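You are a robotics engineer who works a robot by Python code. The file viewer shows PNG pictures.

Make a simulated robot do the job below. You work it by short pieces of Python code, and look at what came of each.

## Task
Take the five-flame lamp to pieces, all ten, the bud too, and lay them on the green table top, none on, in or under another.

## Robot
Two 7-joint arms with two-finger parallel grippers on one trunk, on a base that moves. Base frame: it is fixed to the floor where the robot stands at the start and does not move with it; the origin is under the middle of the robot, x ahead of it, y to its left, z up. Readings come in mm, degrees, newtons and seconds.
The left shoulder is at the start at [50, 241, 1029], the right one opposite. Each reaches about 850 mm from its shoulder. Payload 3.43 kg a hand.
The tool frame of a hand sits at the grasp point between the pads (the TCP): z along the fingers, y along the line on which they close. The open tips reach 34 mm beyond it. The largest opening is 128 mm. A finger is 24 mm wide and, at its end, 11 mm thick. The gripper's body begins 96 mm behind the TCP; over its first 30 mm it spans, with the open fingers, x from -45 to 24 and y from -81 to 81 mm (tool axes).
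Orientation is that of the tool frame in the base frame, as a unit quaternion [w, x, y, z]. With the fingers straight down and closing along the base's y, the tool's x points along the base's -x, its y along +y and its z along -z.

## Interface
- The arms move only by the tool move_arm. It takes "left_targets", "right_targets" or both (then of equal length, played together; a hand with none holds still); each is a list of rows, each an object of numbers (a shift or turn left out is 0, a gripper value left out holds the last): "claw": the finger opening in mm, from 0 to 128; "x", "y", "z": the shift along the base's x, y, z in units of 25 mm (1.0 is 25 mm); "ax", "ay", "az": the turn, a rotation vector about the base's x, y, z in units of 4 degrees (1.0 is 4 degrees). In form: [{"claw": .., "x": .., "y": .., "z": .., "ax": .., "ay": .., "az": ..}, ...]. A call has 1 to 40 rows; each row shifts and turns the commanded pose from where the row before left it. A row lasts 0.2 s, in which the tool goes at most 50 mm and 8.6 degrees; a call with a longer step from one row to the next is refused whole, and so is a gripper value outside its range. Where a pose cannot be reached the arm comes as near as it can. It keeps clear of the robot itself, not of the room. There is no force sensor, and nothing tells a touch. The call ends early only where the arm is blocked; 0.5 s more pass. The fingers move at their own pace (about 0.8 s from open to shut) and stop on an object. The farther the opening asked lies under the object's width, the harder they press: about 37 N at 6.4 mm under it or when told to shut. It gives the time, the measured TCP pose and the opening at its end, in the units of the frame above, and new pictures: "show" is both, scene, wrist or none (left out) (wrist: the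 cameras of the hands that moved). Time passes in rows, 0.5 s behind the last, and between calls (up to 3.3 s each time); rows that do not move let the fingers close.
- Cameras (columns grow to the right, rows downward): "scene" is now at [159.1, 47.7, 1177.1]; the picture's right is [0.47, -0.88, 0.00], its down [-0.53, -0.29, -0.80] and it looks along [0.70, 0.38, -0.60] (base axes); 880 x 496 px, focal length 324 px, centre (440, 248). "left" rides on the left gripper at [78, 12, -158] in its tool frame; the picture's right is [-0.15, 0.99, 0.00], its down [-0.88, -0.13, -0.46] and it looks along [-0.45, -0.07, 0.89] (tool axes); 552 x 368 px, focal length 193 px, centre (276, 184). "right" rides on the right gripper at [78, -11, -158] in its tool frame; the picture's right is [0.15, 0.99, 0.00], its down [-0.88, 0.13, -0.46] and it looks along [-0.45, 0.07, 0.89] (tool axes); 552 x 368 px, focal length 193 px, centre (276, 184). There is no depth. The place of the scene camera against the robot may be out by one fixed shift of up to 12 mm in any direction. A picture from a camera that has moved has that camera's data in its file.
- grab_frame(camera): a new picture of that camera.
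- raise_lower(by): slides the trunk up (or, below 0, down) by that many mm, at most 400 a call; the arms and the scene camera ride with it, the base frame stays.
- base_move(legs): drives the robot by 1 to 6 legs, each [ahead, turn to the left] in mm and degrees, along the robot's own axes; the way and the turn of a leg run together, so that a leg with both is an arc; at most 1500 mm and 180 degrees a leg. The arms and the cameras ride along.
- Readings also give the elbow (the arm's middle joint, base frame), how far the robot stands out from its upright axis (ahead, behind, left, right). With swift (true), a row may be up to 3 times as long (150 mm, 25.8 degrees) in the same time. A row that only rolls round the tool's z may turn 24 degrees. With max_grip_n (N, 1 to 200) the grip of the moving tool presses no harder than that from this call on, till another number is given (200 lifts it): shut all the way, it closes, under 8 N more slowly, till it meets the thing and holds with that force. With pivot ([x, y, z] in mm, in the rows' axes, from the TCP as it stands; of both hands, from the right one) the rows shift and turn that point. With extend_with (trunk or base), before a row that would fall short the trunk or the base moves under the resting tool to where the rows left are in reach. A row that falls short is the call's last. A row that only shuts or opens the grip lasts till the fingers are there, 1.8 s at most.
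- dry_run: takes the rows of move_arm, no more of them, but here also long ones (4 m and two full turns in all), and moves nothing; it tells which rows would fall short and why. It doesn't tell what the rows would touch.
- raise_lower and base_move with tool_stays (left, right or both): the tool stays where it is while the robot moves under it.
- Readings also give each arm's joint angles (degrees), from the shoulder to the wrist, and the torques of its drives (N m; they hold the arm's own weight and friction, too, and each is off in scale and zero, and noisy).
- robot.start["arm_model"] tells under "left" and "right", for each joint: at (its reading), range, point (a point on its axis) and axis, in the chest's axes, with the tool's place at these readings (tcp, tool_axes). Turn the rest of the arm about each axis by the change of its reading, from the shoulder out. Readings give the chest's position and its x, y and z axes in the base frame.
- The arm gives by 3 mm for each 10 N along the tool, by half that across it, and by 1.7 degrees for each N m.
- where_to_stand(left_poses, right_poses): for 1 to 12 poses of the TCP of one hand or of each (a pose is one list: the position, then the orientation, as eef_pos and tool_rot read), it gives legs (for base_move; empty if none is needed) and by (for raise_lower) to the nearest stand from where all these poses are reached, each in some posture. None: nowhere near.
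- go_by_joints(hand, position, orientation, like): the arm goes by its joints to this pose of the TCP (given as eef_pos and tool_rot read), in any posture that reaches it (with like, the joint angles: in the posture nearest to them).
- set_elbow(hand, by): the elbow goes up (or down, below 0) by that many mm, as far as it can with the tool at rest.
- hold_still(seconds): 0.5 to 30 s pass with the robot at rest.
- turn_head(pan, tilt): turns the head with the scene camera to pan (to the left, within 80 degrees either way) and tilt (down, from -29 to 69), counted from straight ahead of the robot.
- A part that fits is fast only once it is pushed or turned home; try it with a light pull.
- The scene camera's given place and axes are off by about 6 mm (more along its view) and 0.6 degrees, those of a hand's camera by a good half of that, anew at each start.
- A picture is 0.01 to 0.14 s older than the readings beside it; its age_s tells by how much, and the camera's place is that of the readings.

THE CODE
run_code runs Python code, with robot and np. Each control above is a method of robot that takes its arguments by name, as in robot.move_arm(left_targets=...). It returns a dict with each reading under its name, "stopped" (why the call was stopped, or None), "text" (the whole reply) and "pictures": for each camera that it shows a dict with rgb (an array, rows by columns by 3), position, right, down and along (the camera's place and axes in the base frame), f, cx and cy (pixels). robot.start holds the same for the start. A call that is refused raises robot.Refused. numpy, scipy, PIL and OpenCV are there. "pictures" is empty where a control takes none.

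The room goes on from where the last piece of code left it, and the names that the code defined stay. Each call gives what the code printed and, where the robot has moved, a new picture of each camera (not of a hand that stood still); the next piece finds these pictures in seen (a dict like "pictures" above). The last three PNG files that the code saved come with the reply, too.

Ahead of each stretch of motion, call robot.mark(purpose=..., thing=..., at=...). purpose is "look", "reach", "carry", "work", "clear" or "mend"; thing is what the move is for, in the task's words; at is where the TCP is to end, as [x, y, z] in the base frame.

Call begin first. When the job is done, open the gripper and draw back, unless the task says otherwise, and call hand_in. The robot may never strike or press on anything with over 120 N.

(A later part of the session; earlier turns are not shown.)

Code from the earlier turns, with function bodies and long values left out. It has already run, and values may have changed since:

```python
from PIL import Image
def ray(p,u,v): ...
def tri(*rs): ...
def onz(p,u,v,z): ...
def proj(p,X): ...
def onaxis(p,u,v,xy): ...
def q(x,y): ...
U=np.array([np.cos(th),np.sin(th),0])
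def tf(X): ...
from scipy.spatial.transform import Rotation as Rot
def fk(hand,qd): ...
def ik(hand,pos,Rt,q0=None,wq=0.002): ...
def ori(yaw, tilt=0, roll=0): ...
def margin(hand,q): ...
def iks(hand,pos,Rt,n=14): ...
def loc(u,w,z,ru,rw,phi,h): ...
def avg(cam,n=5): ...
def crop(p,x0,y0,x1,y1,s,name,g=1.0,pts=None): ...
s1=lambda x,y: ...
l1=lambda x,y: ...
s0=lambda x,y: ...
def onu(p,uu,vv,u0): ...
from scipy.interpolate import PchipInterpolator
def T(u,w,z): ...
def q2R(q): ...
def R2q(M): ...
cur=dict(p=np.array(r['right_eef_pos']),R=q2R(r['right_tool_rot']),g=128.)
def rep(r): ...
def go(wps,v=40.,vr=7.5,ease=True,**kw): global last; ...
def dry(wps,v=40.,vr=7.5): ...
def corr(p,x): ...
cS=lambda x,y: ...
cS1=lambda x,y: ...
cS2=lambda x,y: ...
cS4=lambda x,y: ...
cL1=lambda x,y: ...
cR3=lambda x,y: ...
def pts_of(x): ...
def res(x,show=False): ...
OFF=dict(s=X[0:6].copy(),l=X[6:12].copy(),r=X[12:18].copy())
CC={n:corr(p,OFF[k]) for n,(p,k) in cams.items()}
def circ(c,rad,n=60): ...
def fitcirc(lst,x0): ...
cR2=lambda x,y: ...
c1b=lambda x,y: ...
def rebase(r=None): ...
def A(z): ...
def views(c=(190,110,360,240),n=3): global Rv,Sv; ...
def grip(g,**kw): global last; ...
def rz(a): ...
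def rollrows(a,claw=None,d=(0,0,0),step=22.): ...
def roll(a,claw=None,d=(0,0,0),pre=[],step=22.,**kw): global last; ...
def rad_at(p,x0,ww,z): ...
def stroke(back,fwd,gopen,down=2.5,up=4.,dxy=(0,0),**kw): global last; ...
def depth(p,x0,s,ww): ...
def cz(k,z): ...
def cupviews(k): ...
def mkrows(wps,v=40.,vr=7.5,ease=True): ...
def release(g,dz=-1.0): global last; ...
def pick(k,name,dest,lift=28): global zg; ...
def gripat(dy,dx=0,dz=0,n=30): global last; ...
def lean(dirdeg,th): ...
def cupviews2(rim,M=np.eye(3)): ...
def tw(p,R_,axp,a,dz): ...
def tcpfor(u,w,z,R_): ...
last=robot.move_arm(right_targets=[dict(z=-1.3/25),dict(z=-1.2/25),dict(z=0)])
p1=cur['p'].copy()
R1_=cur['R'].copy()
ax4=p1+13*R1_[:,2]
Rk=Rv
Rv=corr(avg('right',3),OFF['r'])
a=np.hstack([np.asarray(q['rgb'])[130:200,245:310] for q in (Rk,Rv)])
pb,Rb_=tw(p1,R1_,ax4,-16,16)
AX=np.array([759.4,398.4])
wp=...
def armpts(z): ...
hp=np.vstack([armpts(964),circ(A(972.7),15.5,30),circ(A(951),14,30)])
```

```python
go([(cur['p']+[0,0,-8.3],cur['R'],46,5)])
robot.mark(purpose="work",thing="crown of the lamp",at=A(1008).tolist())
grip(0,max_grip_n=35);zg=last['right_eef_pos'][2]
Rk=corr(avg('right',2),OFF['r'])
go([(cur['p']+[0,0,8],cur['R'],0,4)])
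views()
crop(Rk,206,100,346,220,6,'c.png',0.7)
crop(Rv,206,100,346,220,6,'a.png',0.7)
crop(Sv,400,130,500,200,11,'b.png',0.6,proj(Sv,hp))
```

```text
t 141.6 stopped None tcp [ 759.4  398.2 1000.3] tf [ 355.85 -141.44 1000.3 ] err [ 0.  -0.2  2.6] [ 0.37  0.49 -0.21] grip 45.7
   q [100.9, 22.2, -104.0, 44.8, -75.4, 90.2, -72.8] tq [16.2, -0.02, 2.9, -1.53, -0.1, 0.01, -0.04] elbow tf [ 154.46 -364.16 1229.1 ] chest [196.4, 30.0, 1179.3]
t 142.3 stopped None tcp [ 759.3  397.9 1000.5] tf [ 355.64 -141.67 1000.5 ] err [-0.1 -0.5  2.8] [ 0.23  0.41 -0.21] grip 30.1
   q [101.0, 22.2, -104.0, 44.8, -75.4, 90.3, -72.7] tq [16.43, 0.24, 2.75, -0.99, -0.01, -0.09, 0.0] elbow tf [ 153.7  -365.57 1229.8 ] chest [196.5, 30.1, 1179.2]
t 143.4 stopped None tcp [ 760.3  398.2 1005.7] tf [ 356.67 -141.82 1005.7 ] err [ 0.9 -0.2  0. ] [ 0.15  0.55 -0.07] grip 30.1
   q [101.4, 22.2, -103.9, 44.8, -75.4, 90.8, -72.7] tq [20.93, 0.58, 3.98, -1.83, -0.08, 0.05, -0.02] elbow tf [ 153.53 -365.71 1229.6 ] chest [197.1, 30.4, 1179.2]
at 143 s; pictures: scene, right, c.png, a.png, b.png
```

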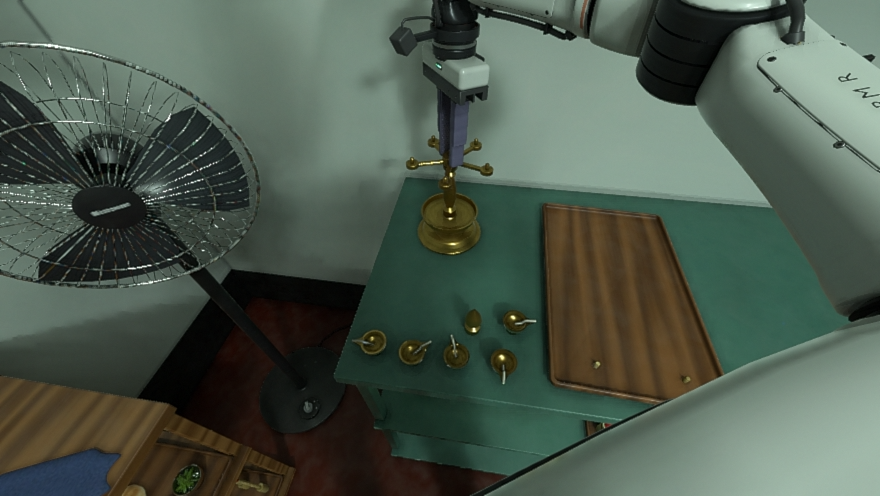

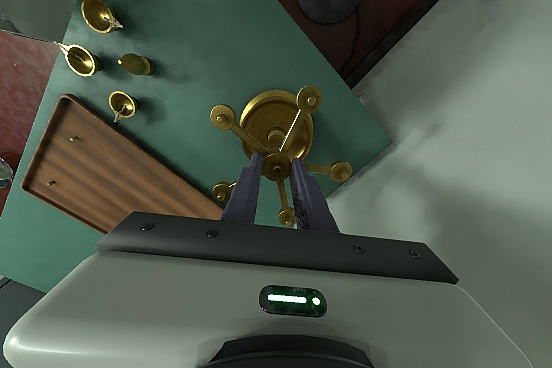

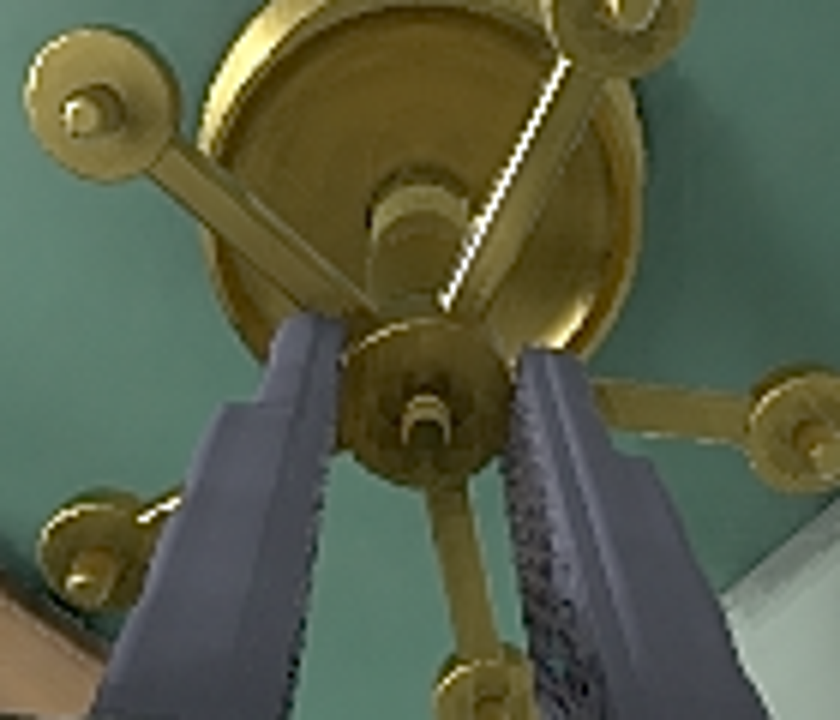

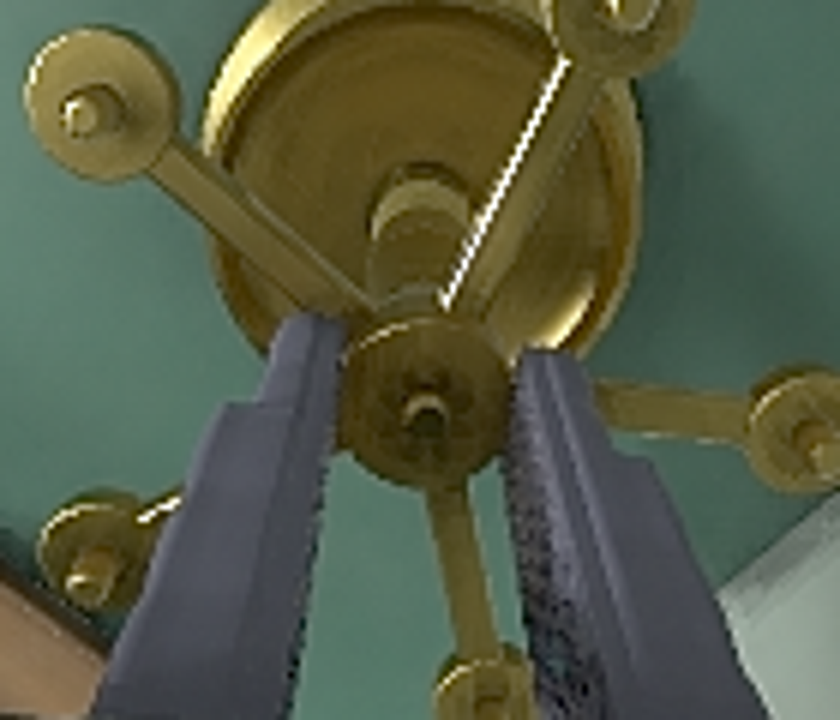

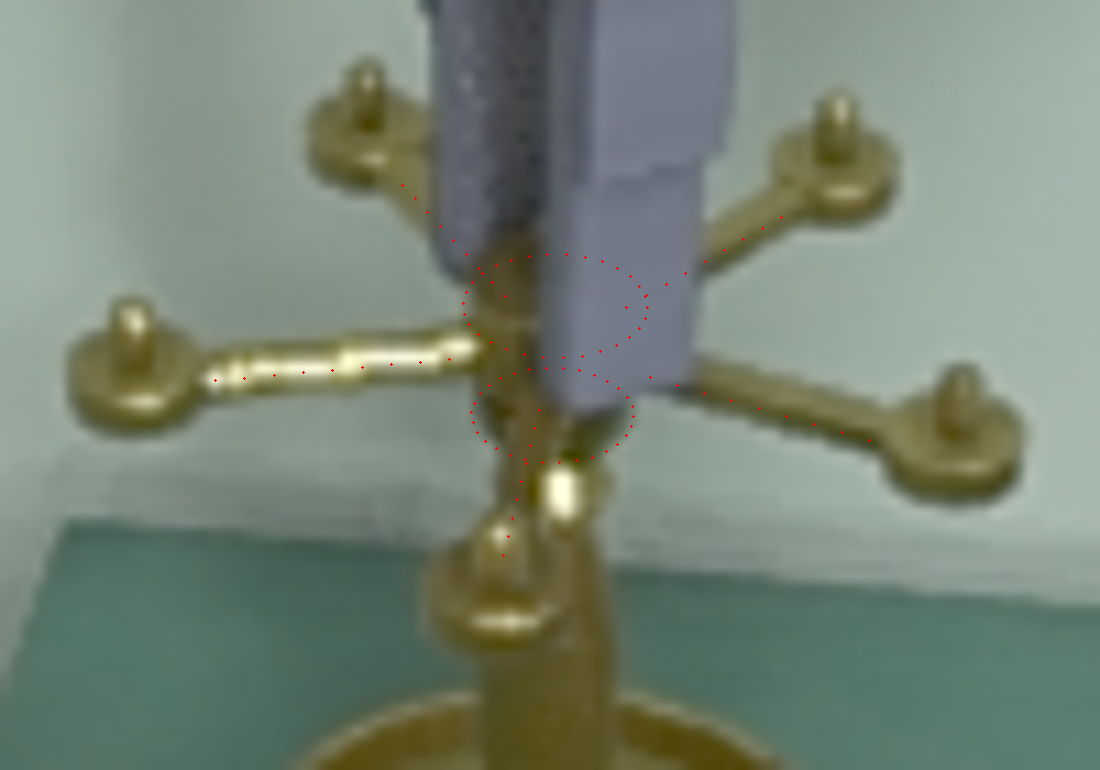

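```python
robot.mark(purpose="carry",thing="crown of the lamp",at=T(182,-88,828).tolist())
go([(cur['p']+[0,0,14],cur['R'],0,6)])
if last['right_joint torques'][0]<23 and last['right_grip_width']>28:
    go([(cur['p']+[0,0,20],cur['R'],0,7),(cur['p']+[0,0,34],cur['R'],0,10)])
views(n=4)
crop(Rv,206,90,356,230,6,'a.png',0.7)
crop(Sv,395,105,505,235,8,'b.png',0.6)
```

```text
t 144.5 stopped None tcp [ 760.1  399.8 1018.1] tf [ 357.16 -140.28 1018.1 ] err [ 0.7  1.4 -1.6] [ 0.15  0.55 -0.07] grip 30.1
   q [102.5, 21.4, -103.5, 43.2, -75.2, 92.4, -73.4] tq [21.07, -0.03, 4.29, -1.73, -0.1, -0.32, -0.01] elbow tf [ 152.19 -361.91 1240.7 ] chest [197.0, 30.3, 1179.2]
t 146.1 stopped None tcp [ 759.3  397.  1054.7] tf [ 355.26 -142.49 1054.7 ] err [-0.1 -1.4  1. ] [ 0.26  0.52 -0.1 ] grip 30.1
   q [105.3, 19.8, -102.7, 39.6, -74.7, 96.3, -75.0] tq [20.77, -0.14, 3.72, -1.69, -0.09, 0.06, 0.02] elbow tf [ 150.81 -355.11 1254.8 ] chest [197.0, 30.4, 1179.2]
at 146 s; pictures: scene, right, a.png, b.png
```

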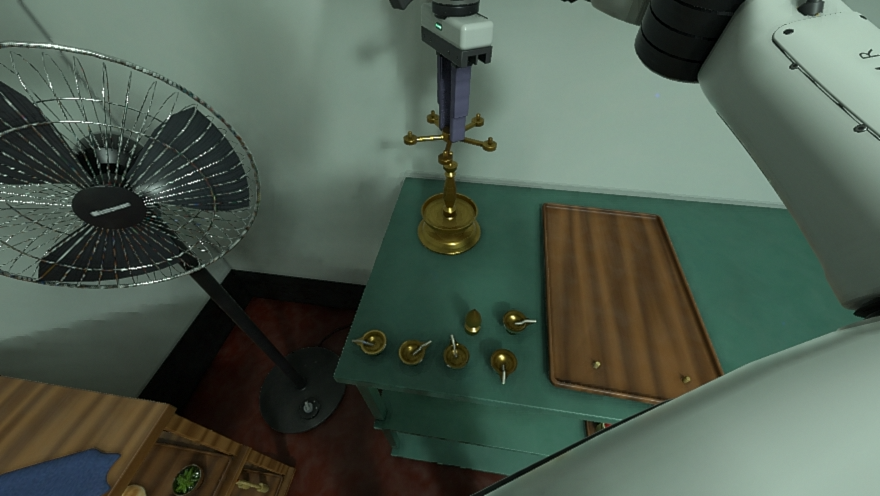

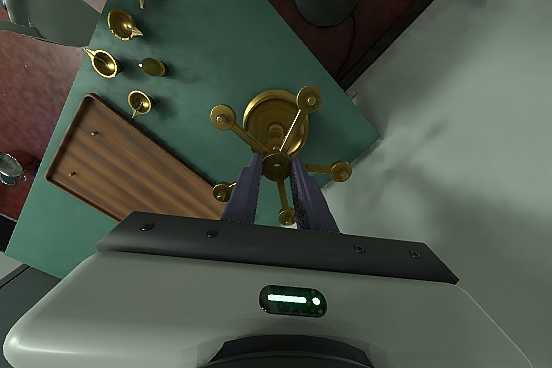

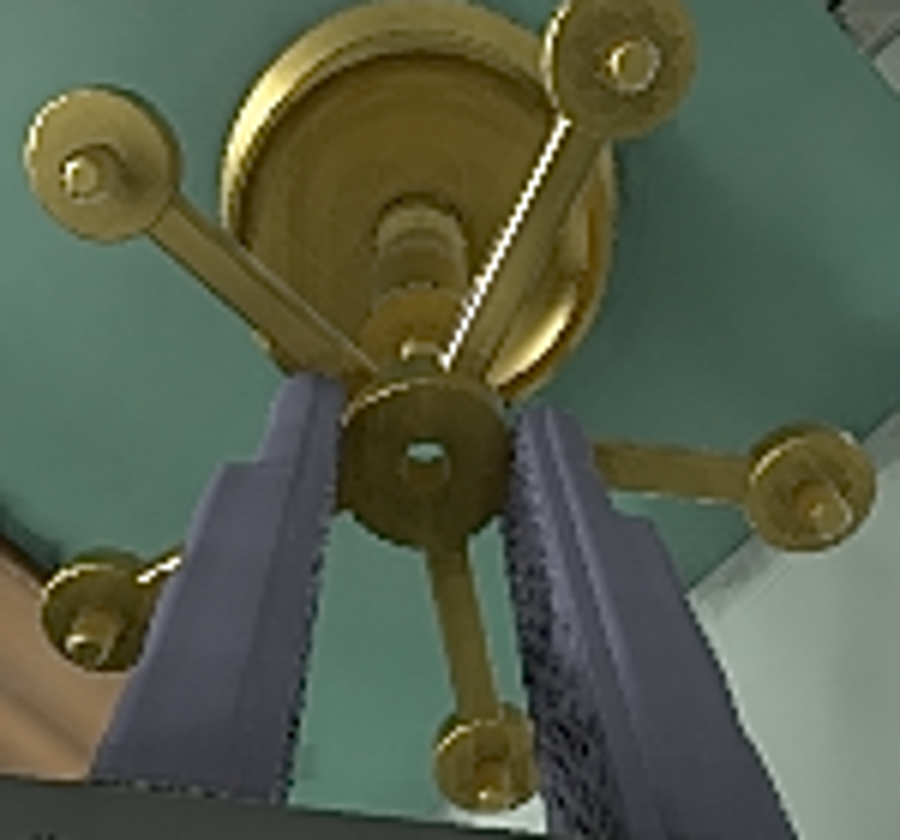

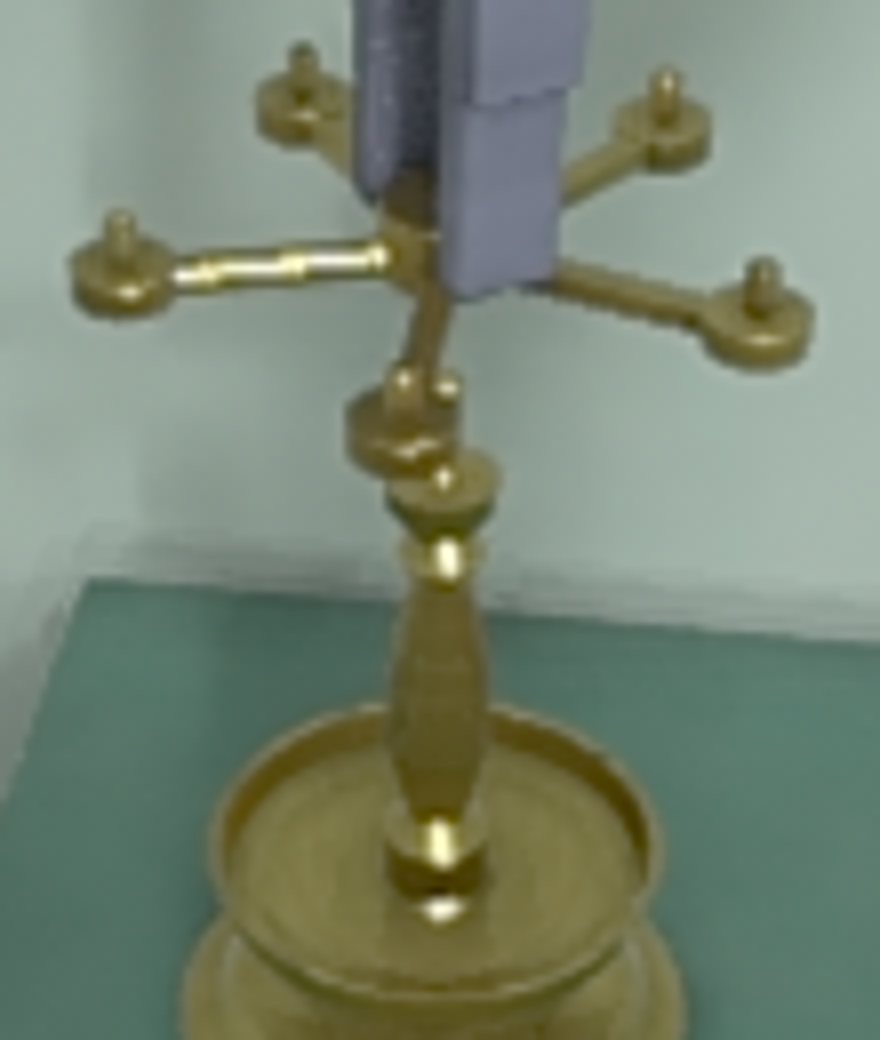

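```python
for n,(x,y) in dict(stud=(447,378),flange=(443,478),knop=(442,555),wide=(440,690),collartop=(437,838),collarbot=(436,868)).items():
    Q,dep=onaxis(Sv,395+x/8,105+y/8,AX);print(n,Q,dep/324/8)
Rc_=cur['R']
wp=[(T(262,-116,1048),Rc_,0,30),(T(192,-90,950),Rc_,0,34),(T(182,-88,856),Rc_,0,30),(T(182,-88,827),Rc_,0,14),(T(182,-88,818),Rc_,0,5)]
go(wp)
```

```text
stud [759.61 398.04 984.33] 0.2281189126590022
flange [759.42 398.37 957.65] 0.23582793356133436
knop [759.52 398.2  935.86] 0.24212020079585803
wide [759.67 397.94 894.71] 0.25400323300706146
collartop [759.75 397.81 844.68] 0.2684510542210125
collarbot [759.71 397.87 833.84] 0.2715843994315999
t 149.2 stopped None tcp [580.  373.8 821.3] tf [182.67 -88.64 821.3 ] err [ 0.88 -0.3   3.3 ] [ 0.15  0.55 -0.07] grip 30.1
   q [89.3, 22.9, -111.7, 82.3, -87.2, 67.8, -35.2] tq [14.64, 0.56, 5.11, -0.79, 0.05, -0.16, -0.14] elbow tf [ 162.09 -369.1  1170.2 ] chest [196.7, 30.0, 1179.5]
at 149 s; pictures: scene, right
```

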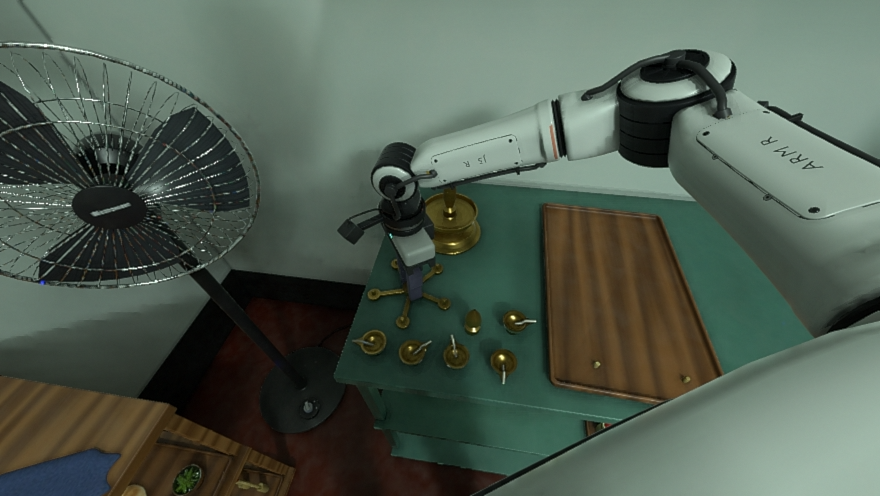

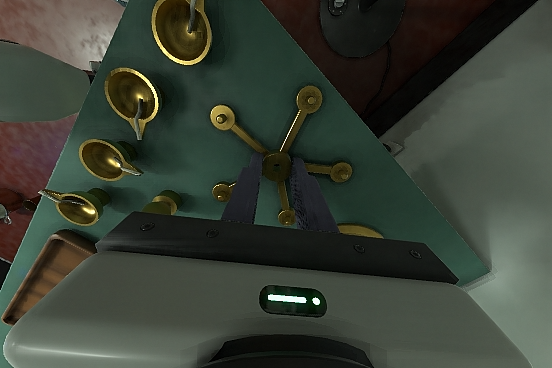

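```python
_mk=mkrows
def mkrows(wps,v=40.,vr=7.5,ease=True):
    ps=[cur['p']]+[np.array(w[0],float) for w in wps];Rs=[cur['R']]+[w[1] for w in wps];gs=[cur['g']]+[w[2] for w in wps]
    rv=[np.zeros(3)]
    for M in Rs[1:]:
        a=Rot.from_matrix(M@Rs[0].T).as_rotvec();n_=np.linalg.norm(a)
        if n_>1e-6:
            b=a-2*np.pi*a/n_
            if np.linalg.norm(b-rv[-1])<np.linalg.norm(a-rv[-1]): a=b
        rv.append(a)
    s=[0]
    for i in range(1,len(ps)):
        vi=wps[i-1][3] if len(wps[i-1])>3 else v
        s.append(s[-1]+max(np.linalg.norm(ps[i]-ps[i-1])/vi,np.degrees(Rot.from_matrix(Rs[i]@Rs[i-1].T).magnitude())/vr,0.3))
    s=np.array(s);f=PchipInterpolator(s,np.c_[np.array(ps),np.array(rv),gs])
    n=int(np.ceil(s[-1]))+(1 if ease else 0)
    while True:
        wts=np.ones(n)
        if ease and n>2: wts[0]=wts[-1]=0.5
        t=np.r_[0,np.cumsum(wts)]/wts.sum()*s[-1];Y=f(np.minimum(t,s[-1]))
        rows=[];ok=True
        for a,b in zip(Y[:-1],Y[1:]):
            d=b[:3]-a[:3];dr=np.degrees((Rot.from_rotvec(b[3:6])*Rot.from_rotvec(a[3:6]).inv()).as_rotvec())
            if np.linalg.norm(d)>49 or np.linalg.norm(dr)>8.5: ok=False
            rows.append(dict(x=d[0]/25,y=d[1]/25,z=d[2]/25,ax=dr[0]/4,ay=dr[1]/4,az=dr[2]/4,claw=float(np.clip(b[6],0,128))))
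        if ok: break
        n+=1
    return [{k:float(x) for k,x in r_.items()} for r_ in rows],(ps[-1],Rs[-1],gs[-1])
robot.mark(purpose="clear",thing="crown of the lamp",at=T(182,-88,860).tolist())
release(44,dz=1.8)
cur['p']=np.array(last['right_eef_pos'])
wp=[(cur['p']+[0,0,22],ori(-31),44,14),(T(205,-96,930),ori(-66),44),(T(275,-118,1022),ori(-111),44),(A(1034),ori(-151),44),(A(985),ori(-186),44),(A(933),ori(-226),44)]
x=dry(wp,vr=8.2)
robot.mark(purpose="reach",thing="stem of the lamp",at=A(933).tolist())
if 'every row is in reach' in x['text']: go(wp,vr=8.2)
views()
sp=np.vstack([circ(A(957.6),14,24),circ(A(984.5),4,10),circ(A(842)+[1,1.4,0],60.5)])
crop(Rv,206,100,346,240,6,'a.png',0.6,proj(Rv,sp))
crop(Sv,400,130,500,260,8,'b.png',0.6,proj(Sv,sp))
```

```text
t 150.1 stopped None tcp [579.8 373.7 821.3] tf [182.45 -88.65 821.3 ] err [ 0.68 -0.4   1.5 ] [ 0.15  0.55 -0.07] grip 44.2
   q [89.3, 22.9, -111.7, 82.5, -87.2, 67.7, -35.2] tq [16.14, 0.26, 4.63, -0.64, -0.07, -0.04, -0.02] elbow tf [ 162.09 -369.1  1170.2 ] chest [196.7, 30.2, 1179.4]
33 every row is in reach
t 157.3 stopped None tcp [758.4 397.3 933.7] tf [ 354.57 -141.84  933.7 ] err [-1.  -1.1  0.7] [-0.35 -0.23 -0.01] grip 44.2
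   q [99.1, 20.8, -116.8, 46.4, -67.5, 79.7, 122.1] tq [18.32, 0.0, 3.75, -2.37, -0.07, 0.08, 0.0] elbow tf [ 155.23 -358.9  1215.  ] chest [196.8, 30.1, 1178.9]
at 157 s; pictures: scene, right, a.png, b.png
```

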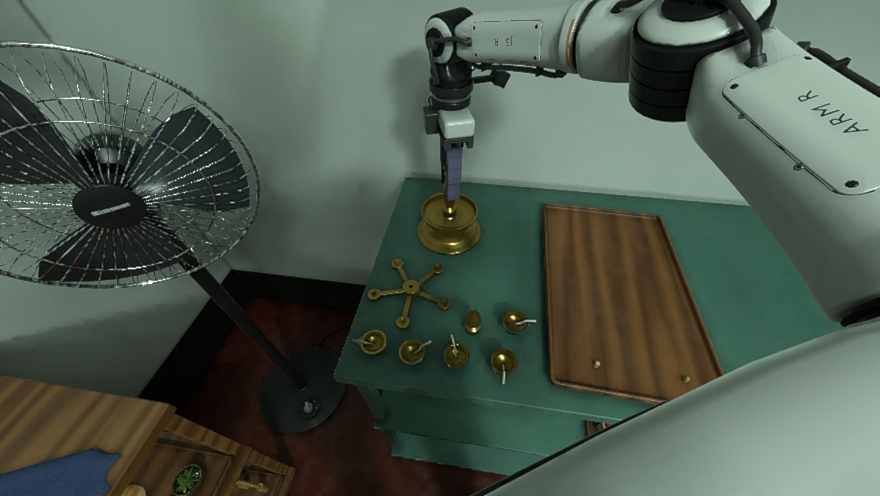

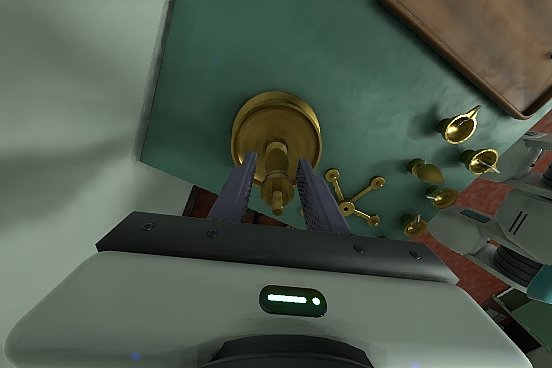

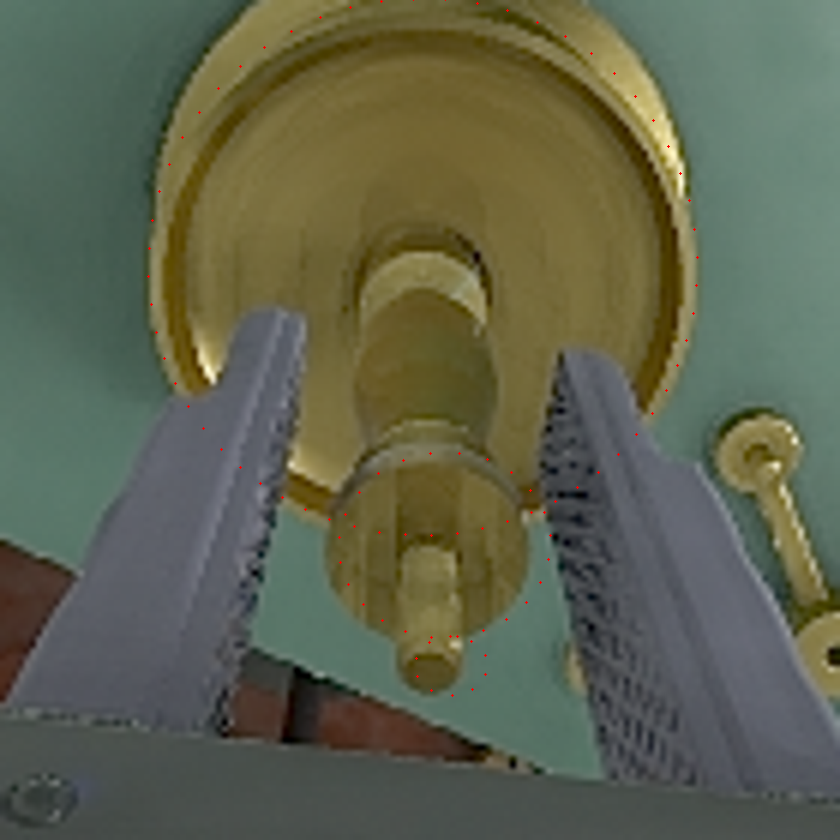

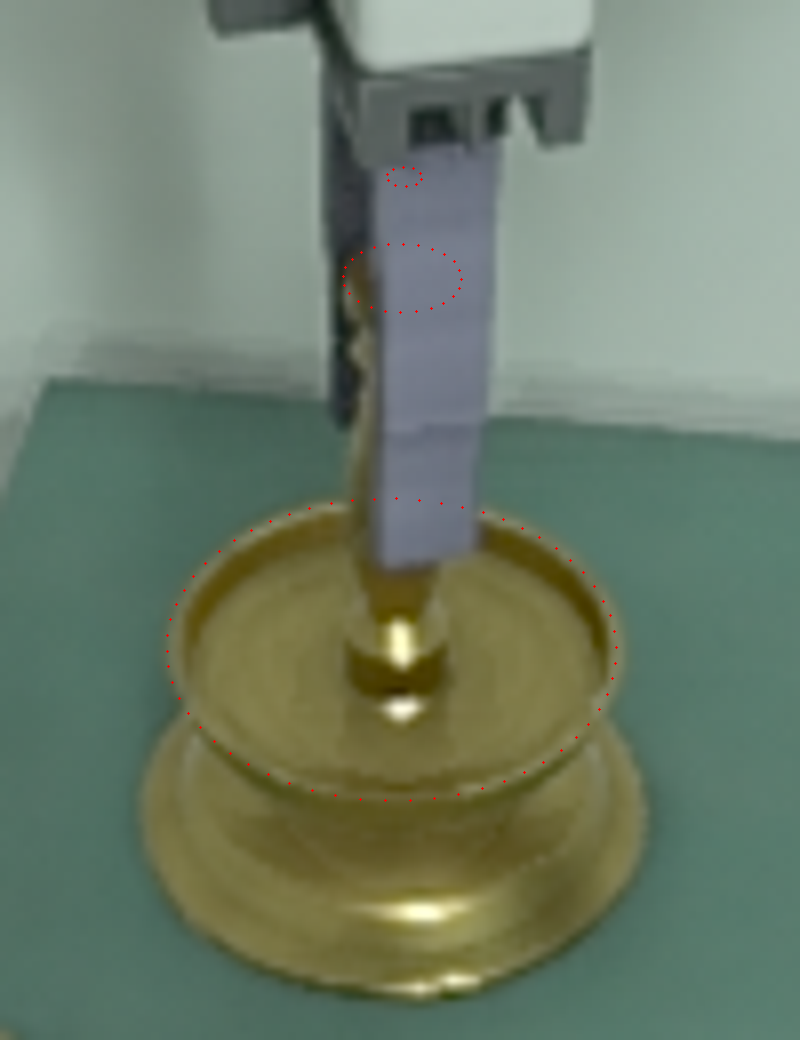

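```python
robot.mark(purpose="work",thing="stem of the lamp",at=A(936).tolist())
gripat(0,dx=0.6,n=40)
Rk=corr(avg('right',4),OFF['r']);Sk=corr(avg('scene',4),OFF['s'])
roll(50,d=(0,0,3),step=12)
views(n=4)
crop(Rk,206,70,346,240,5,'c.png',0.6)
crop(Rv,206,70,346,240,5,'a.png',0.6)
a=np.hstack([np.asarray(q['rgb'])[170:260,410:490] for q in (Sk,Sv)])
Image.fromarray((255*(a/255)**0.6).astype(np.uint8)).resize((160*8,90*8),Image.BICUBIC).save('b.png')
```

```text
t 158.4 stopped None tcp [759.8 397.7 933.1] tf [ 356.01 -142.06  933.1 ] err [-0.02 -0.27  0.1 ] [-0.51 -0.03  0.2 ] grip 27.3
   q [99.0, 20.8, -116.8, 45.9, -67.5, 79.9, 121.7] tq [18.93, 0.08, 3.95, -3.05, -0.19, -0.43, -0.36] elbow tf [ 155.23 -358.9  1215.  ] chest [196.6, 30.0, 1178.9]
t 160.1 stopped None tcp [759.9 399.  933.2] tf [ 356.64 -140.92  933.2 ] err [ 0.08  1.03 -2.8 ] [-0.33 -0.47  0.13] grip 27.3
   q [97.9, 21.5, -114.1, 46.7, -70.4, 80.1, 72.5] tq [23.09, 0.34, 4.7, -3.07, -0.38, -0.11, -0.02] elbow tf [ 154.86 -362.81 1215.4 ] chest [196.4, 31.0, 1181.8]
at 160 s; pictures: scene, right, c.png, a.png, b.png
```

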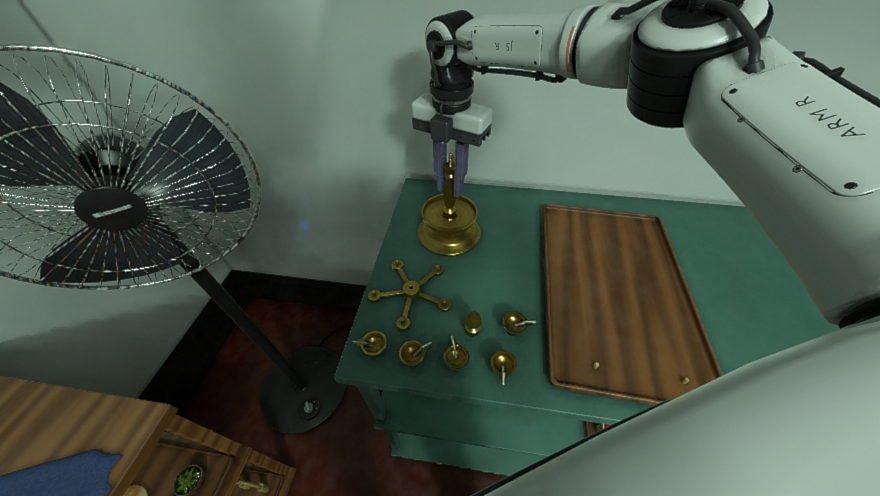

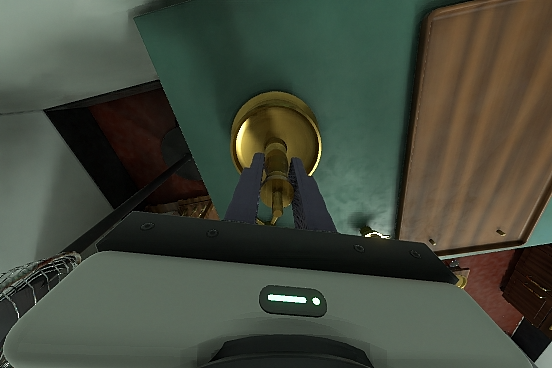

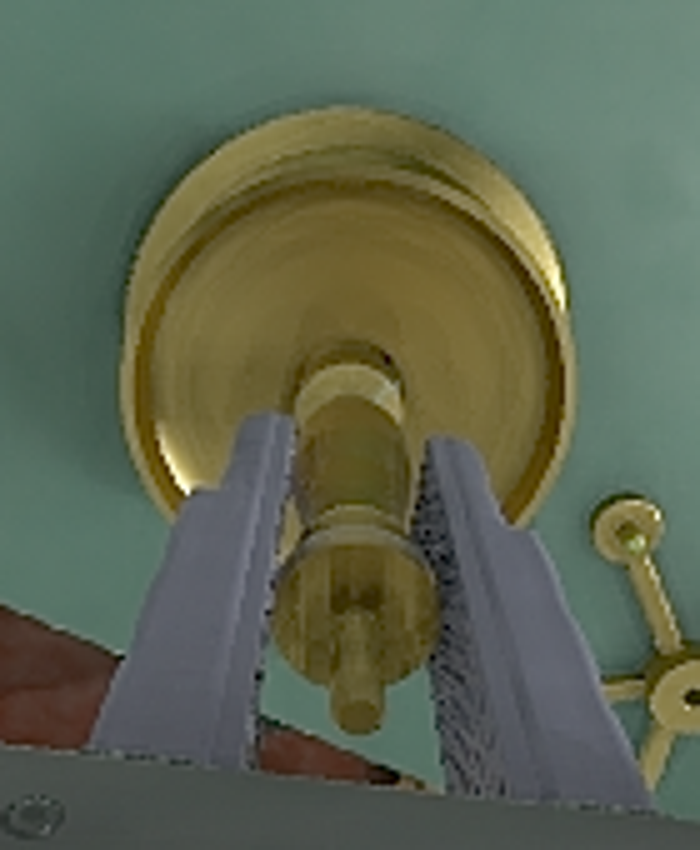

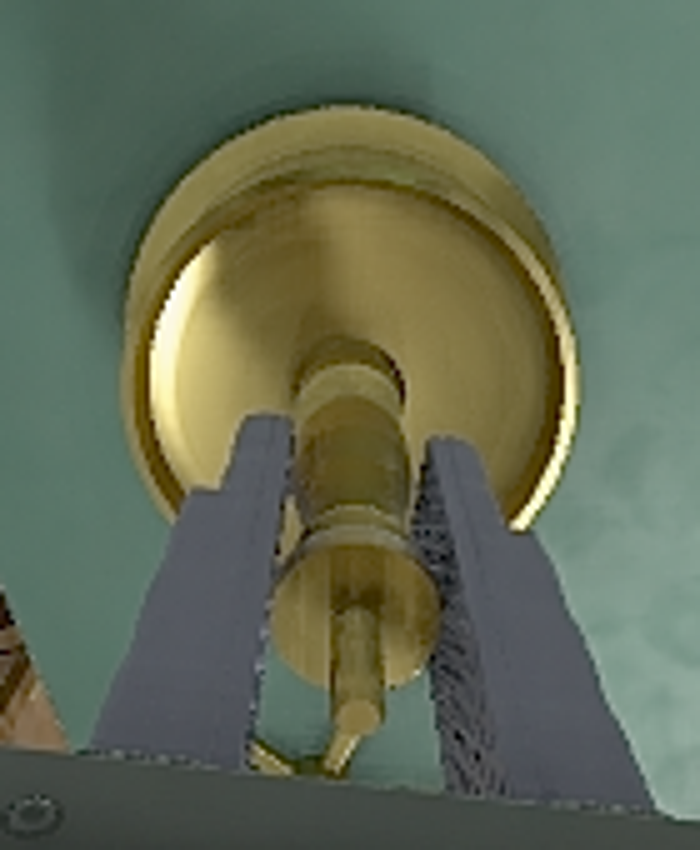

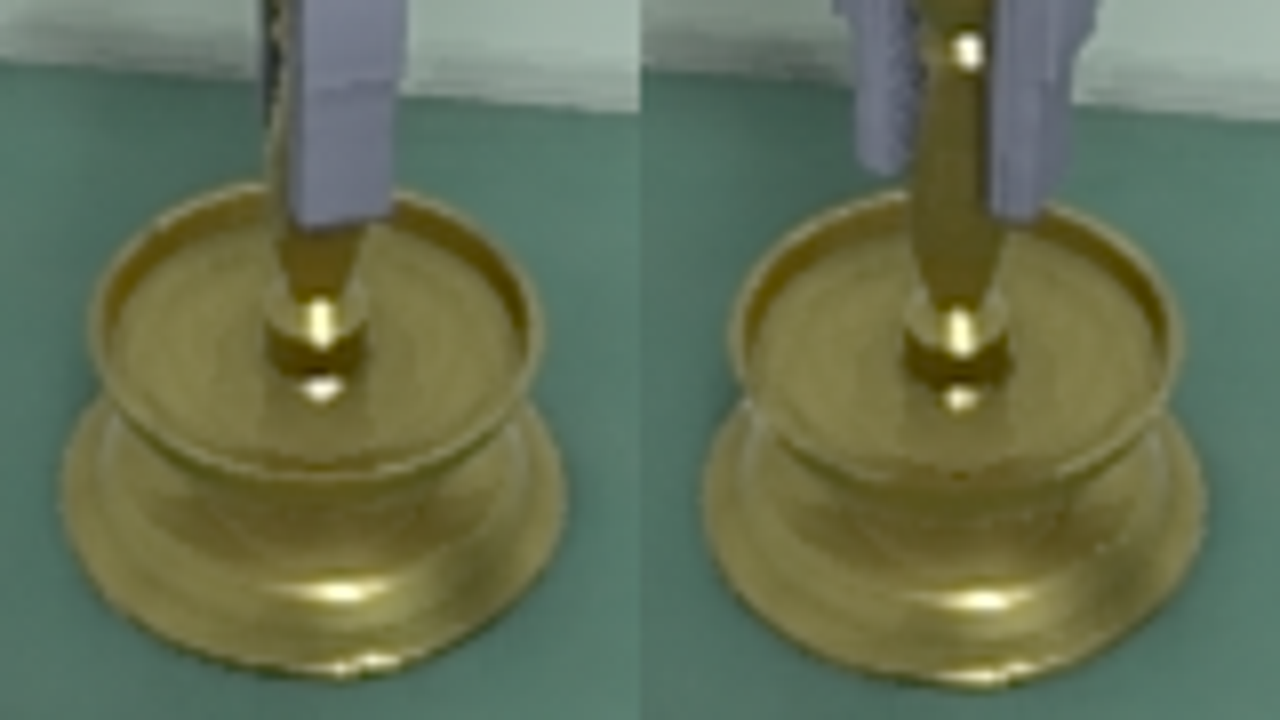

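```python
roll(228,d=(0,0,1.0),step=23)
robot.mark(purpose="work",thing="stem of the lamp",at=A(936).tolist())
stroke(299,299,40,down=2.7,up=4.0)
views(n=4)
crop(Rv,206,70,346,240,5,'a.png',0.6)
a=np.hstack([np.asarray(q['rgb'])[140:260,410:490] for q in (Sk,Sv)])
Image.fromarray((255*(a/255)**0.6).astype(np.uint8)).resize((160*8,120*8),Image.BICUBIC).save('b.png')
```

```text
t 162.6 stopped None tcp [756.6 398.  934.8] tf [ 353.23 -140.45  934.8 ] err [-3.22  0.03 -2.2 ] [-0.35  0.46  0.21] grip 27.3
   q [94.1, 22.9, -102.7, 46.5, -79.2, 85.0, -154.8] tq [24.59, 1.87, 5.31, -2.59, -0.52, -0.36, -0.06] elbow tf [ 157.08 -367.57 1194.9 ] chest [197.5, 30.3, 1178.3]
t 170.3 stopped None tcp [758.4 397.3 934.8] tf [ 354.57 -141.84  934.8 ] err [-1.42 -0.67 -3.5 ] [-0.15  0.05  0.21] grip 26.9
   q [93.4, 23.2, -101.2, 46.9, -80.8, 85.1, -154.6] tq [23.18, 1.23, 5.11, -2.41, -0.51, -0.29, -0.05] elbow tf [ 158.79 -370.55 1190.8 ] chest [197.5, 30.3, 1181.2]
at 170 s; pictures: scene, right, a.png, b.png
```

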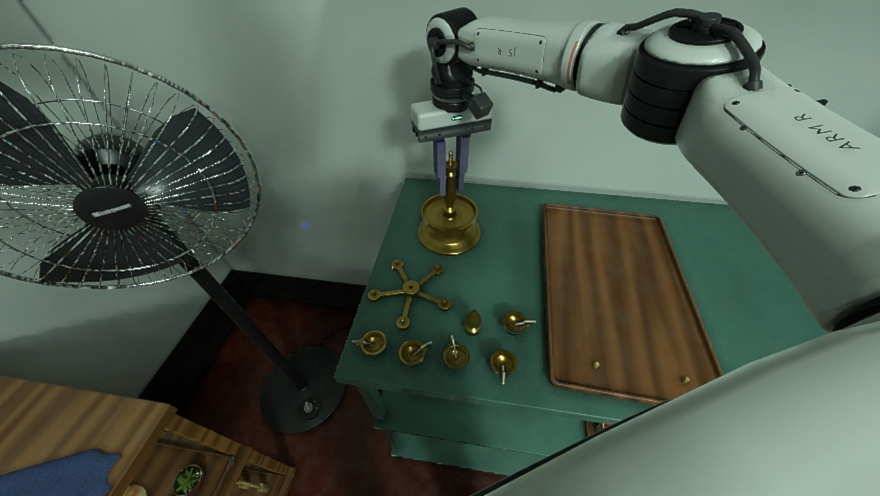

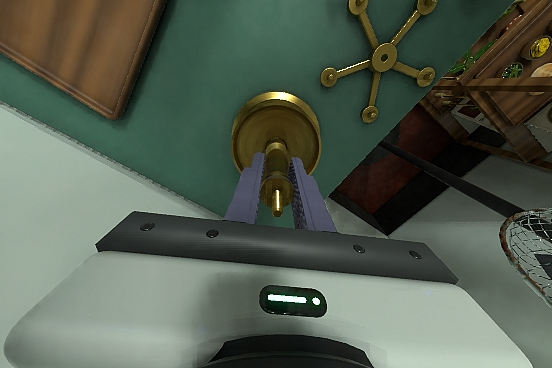

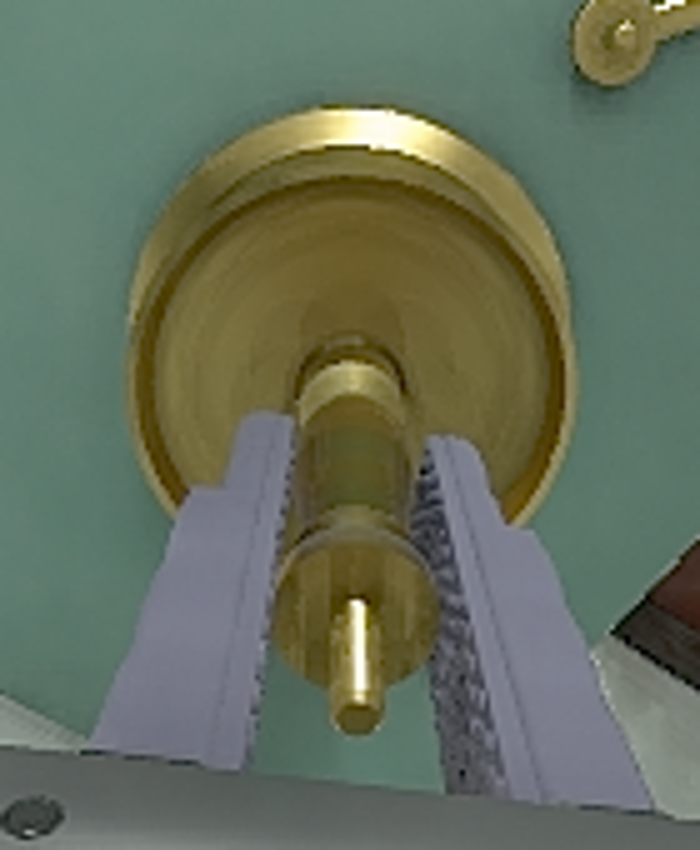

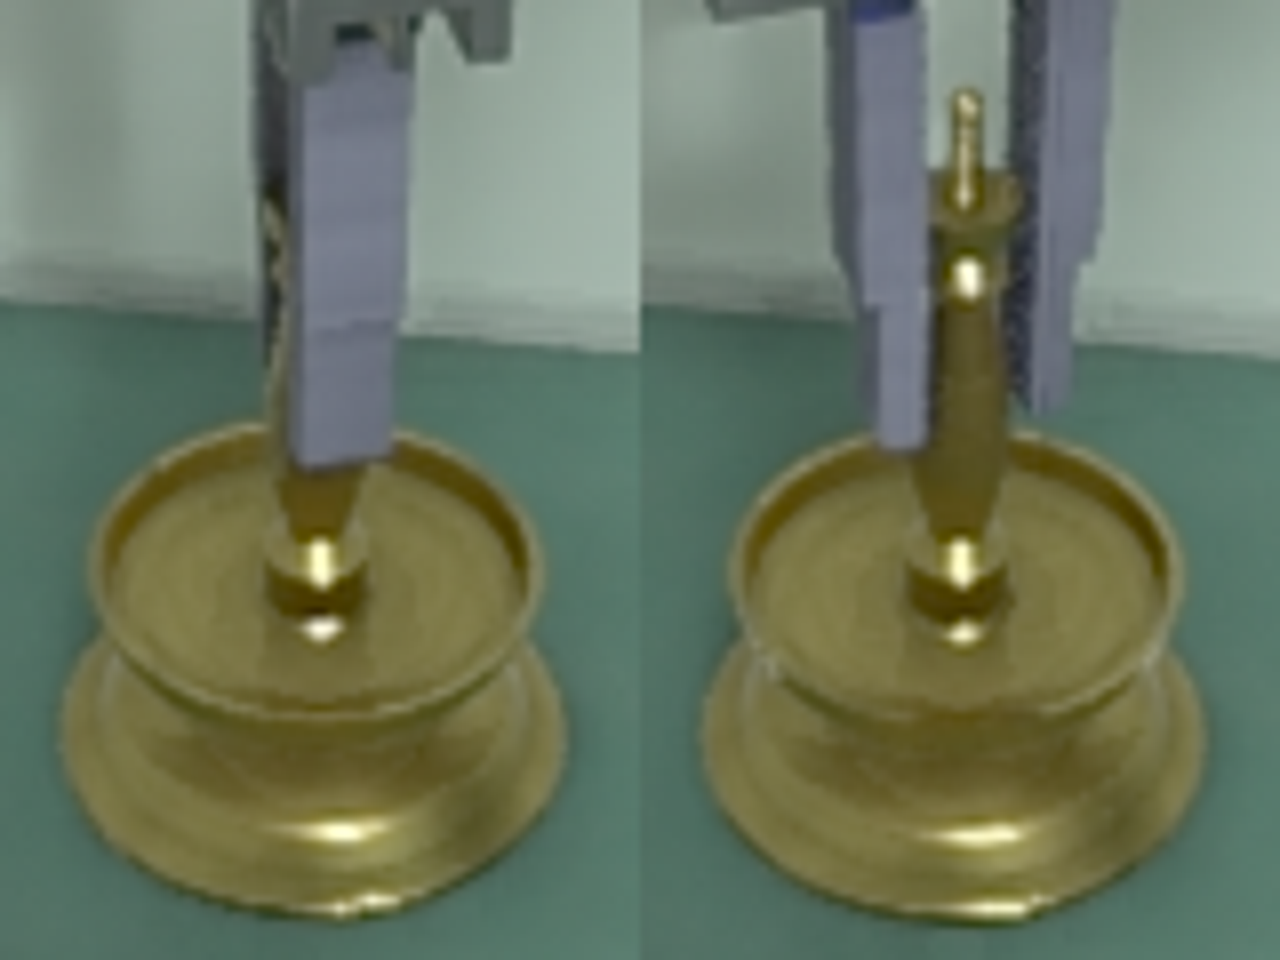

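```python
for i in range(3):
    z0=last['right_eef_pos'][2]
    robot.mark(purpose="work",thing="stem of the lamp",at=A(z0+1.3).tolist())
    stroke(299,299,40,down=2.8,up=4.1)
    ez=last['right_eef_pos'][2]-cur['p'][2]
    if last['stopped'] or ez>-1.8 or last['right_joint torques'][0]<22.3: break
views(n=4)
crop(Rv,206,70,346,240,5,'a.png',0.6)
a=np.hstack([np.asarray(q['rgb'])[140:260,410:490] for q in (Sk,Sv)])
Image.fromarray((255*(a/255)**0.6).astype(np.uint8)).resize((160*8,120*8),Image.BICUBIC).save('b.png')
```

```text
t 178.1 stopped None tcp [758.3 397.8 937.2] tf [ 354.69 -141.34  937.2 ] err [-1.52 -0.17 -2.4 ] [-0.25  0.26  0.36] grip 26.9
   q [94.2, 22.9, -102.5, 46.6, -79.6, 85.0, -154.9] tq [23.33, 1.58, 5.29, -2.58, -0.61, -0.45, -0.07] elbow tf [ 157.82 -366.92 1196.7 ] chest [196.3, 30.2, 1178.8]
t 185.5 stopped None tcp [758.5 397.8 938.2] tf [ 354.87 -141.43  938.2 ] err [-1.32 -0.17 -2.7 ] [-0.05  0.36 -0.05] grip 27.5
   q [93.8, 23.3, -101.0, 46.9, -80.5, 85.6, -154.4] tq [22.55, 2.02, 4.53, -2.55, -0.66, -0.11, -0.05] elbow tf [ 159.14 -367.63 1193.4 ] chest [196.2, 30.3, 1178.5]
t 193.3 stopped None tcp [760.7 397.1 941.2] tf [ 356.58 -142.98  941.2 ] err [ 0.88 -0.87 -1.  ] [-0.25  0.52  0.1 ] grip 27.2
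   q [94.3, 22.6, -101.4, 45.5, -79.9, 86.4, -155.2] tq [20.68, 0.3, 4.43, -1.6, -0.1, 0.08, -0.02] elbow tf [ 159.25 -364.27 1195.  ] chest [197.0, 29.7, 1177.5]
at 193 s; pictures: scene, right, a.png, b.png
```

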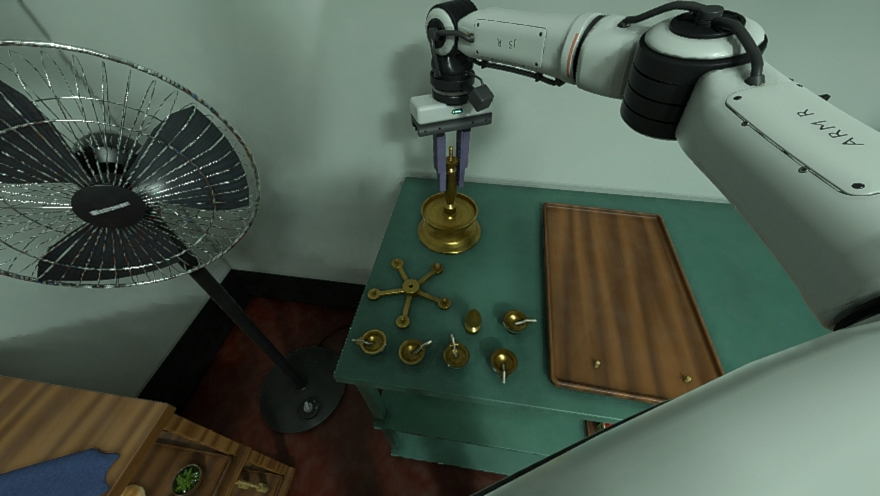

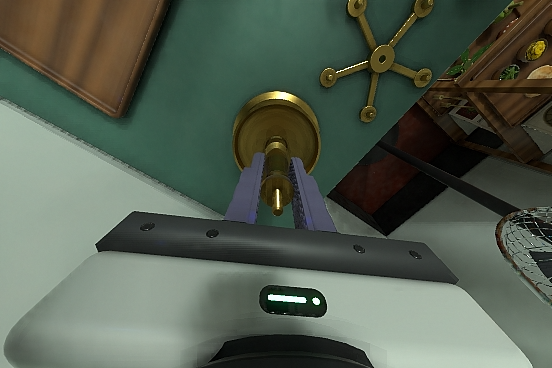

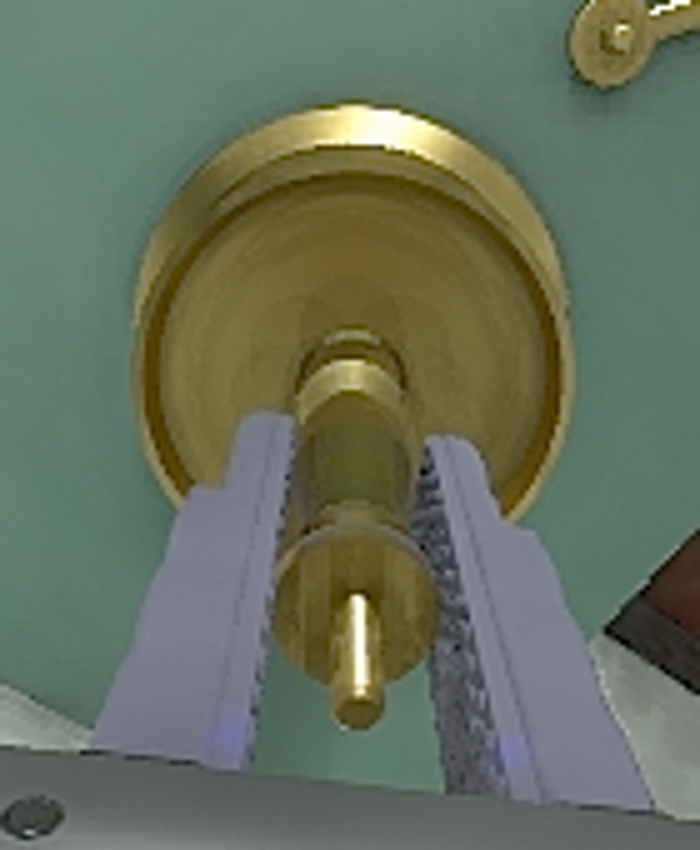

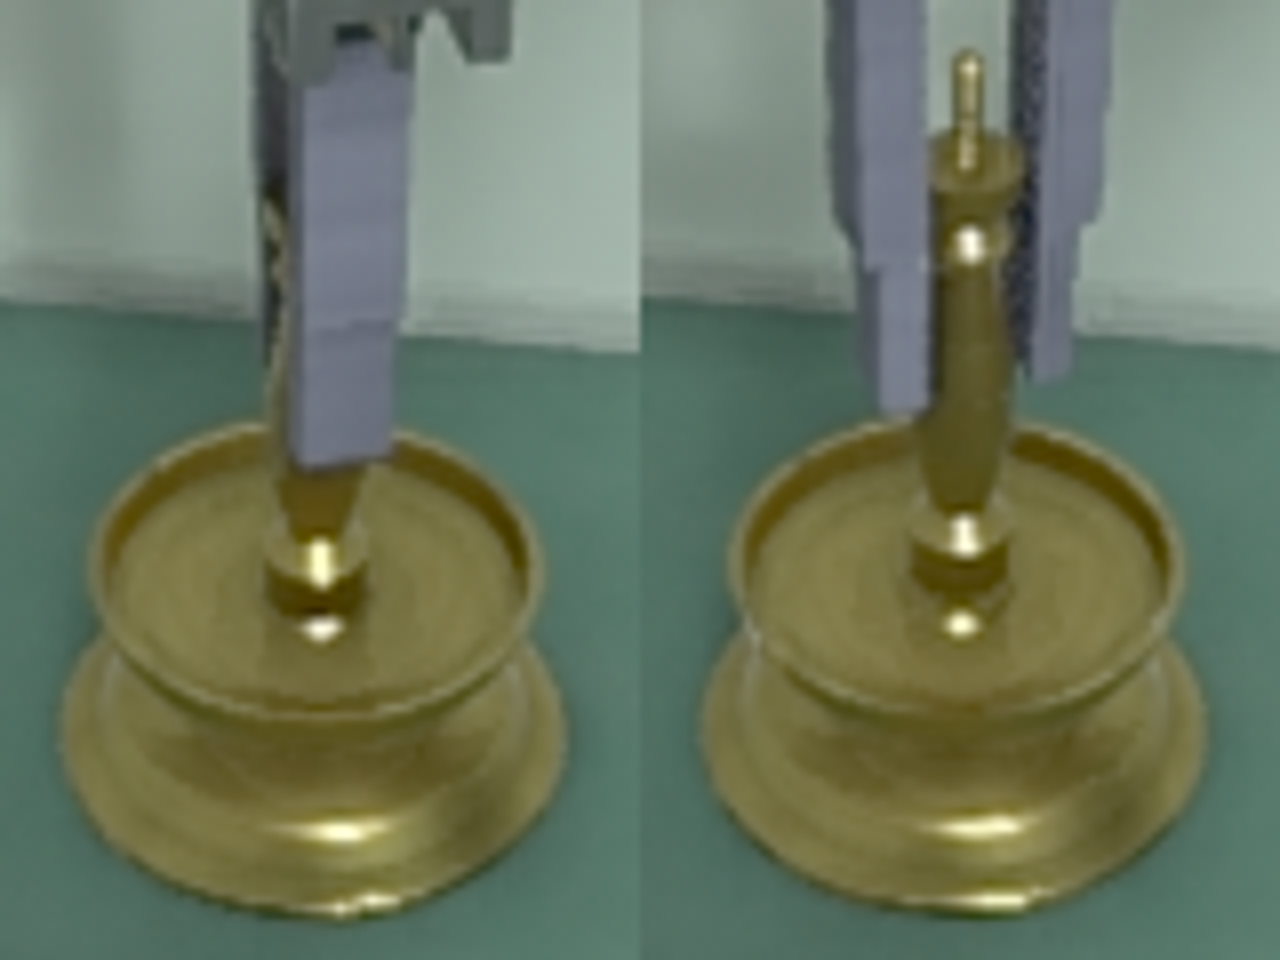

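```python
robot.mark(purpose="carry",thing="stem of the lamp",at=T(400,-283,888).tolist())
go([(cur['p']+[0,0,5],cur['R'],0,4)])
if last['right_joint torques'][0]<22.3:
    go([(cur['p']+[0,0,8],cur['R'],0,6),(cur['p']+[0,0,30],cur['R'],0,12)])
views(n=4)
crop(Rv,206,70,346,240,5,'a.png',0.6)
crop(Sv,405,120,495,260,7,'b.png',0.6)
Lv=corr(avg('left',4),OFF['l'])
u,v=proj(Lv,A(860)).astype(int);print(u,v)
crop(Lv,u-45,v-40,u+45,v+40,11,'c.png',0.6)
```

```text
t 194.1 stopped None tcp [759.1 397.5 945.2] tf [ 355.29 -141.95  945.2 ] err [-0.72 -0.47 -2.  ] [-0.25  0.26 -0.05] grip 27.2
   q [94.7, 22.7, -101.3, 45.8, -79.9, 86.7, -154.9] tq [21.51, 0.13, 4.34, -1.39, -0.03, 0.06, -0.03] elbow tf [ 159.57 -367.17 1200.9 ] chest [197.0, 29.8, 1177.5]
t 195.4 stopped None tcp [759.9 398.3 977.1] tf [ 356.35 -141.56  977.1 ] err [ 0.08  0.33 -0.1 ] [-0.25  0.26 -0.05] grip 27.2
   q [97.5, 22.5, -100.6, 45.2, -79.4, 89.9, -155.2] tq [21.14, 0.1, 4.33, -1.37, -0.05, 0.12, 0.03] elbow tf [ 157.3  -366.13 1210.7 ] chest [197.0, 29.8, 1177.5]
126 203
at 195 s; pictures: scene, right, a.png, b.png, c.png
```

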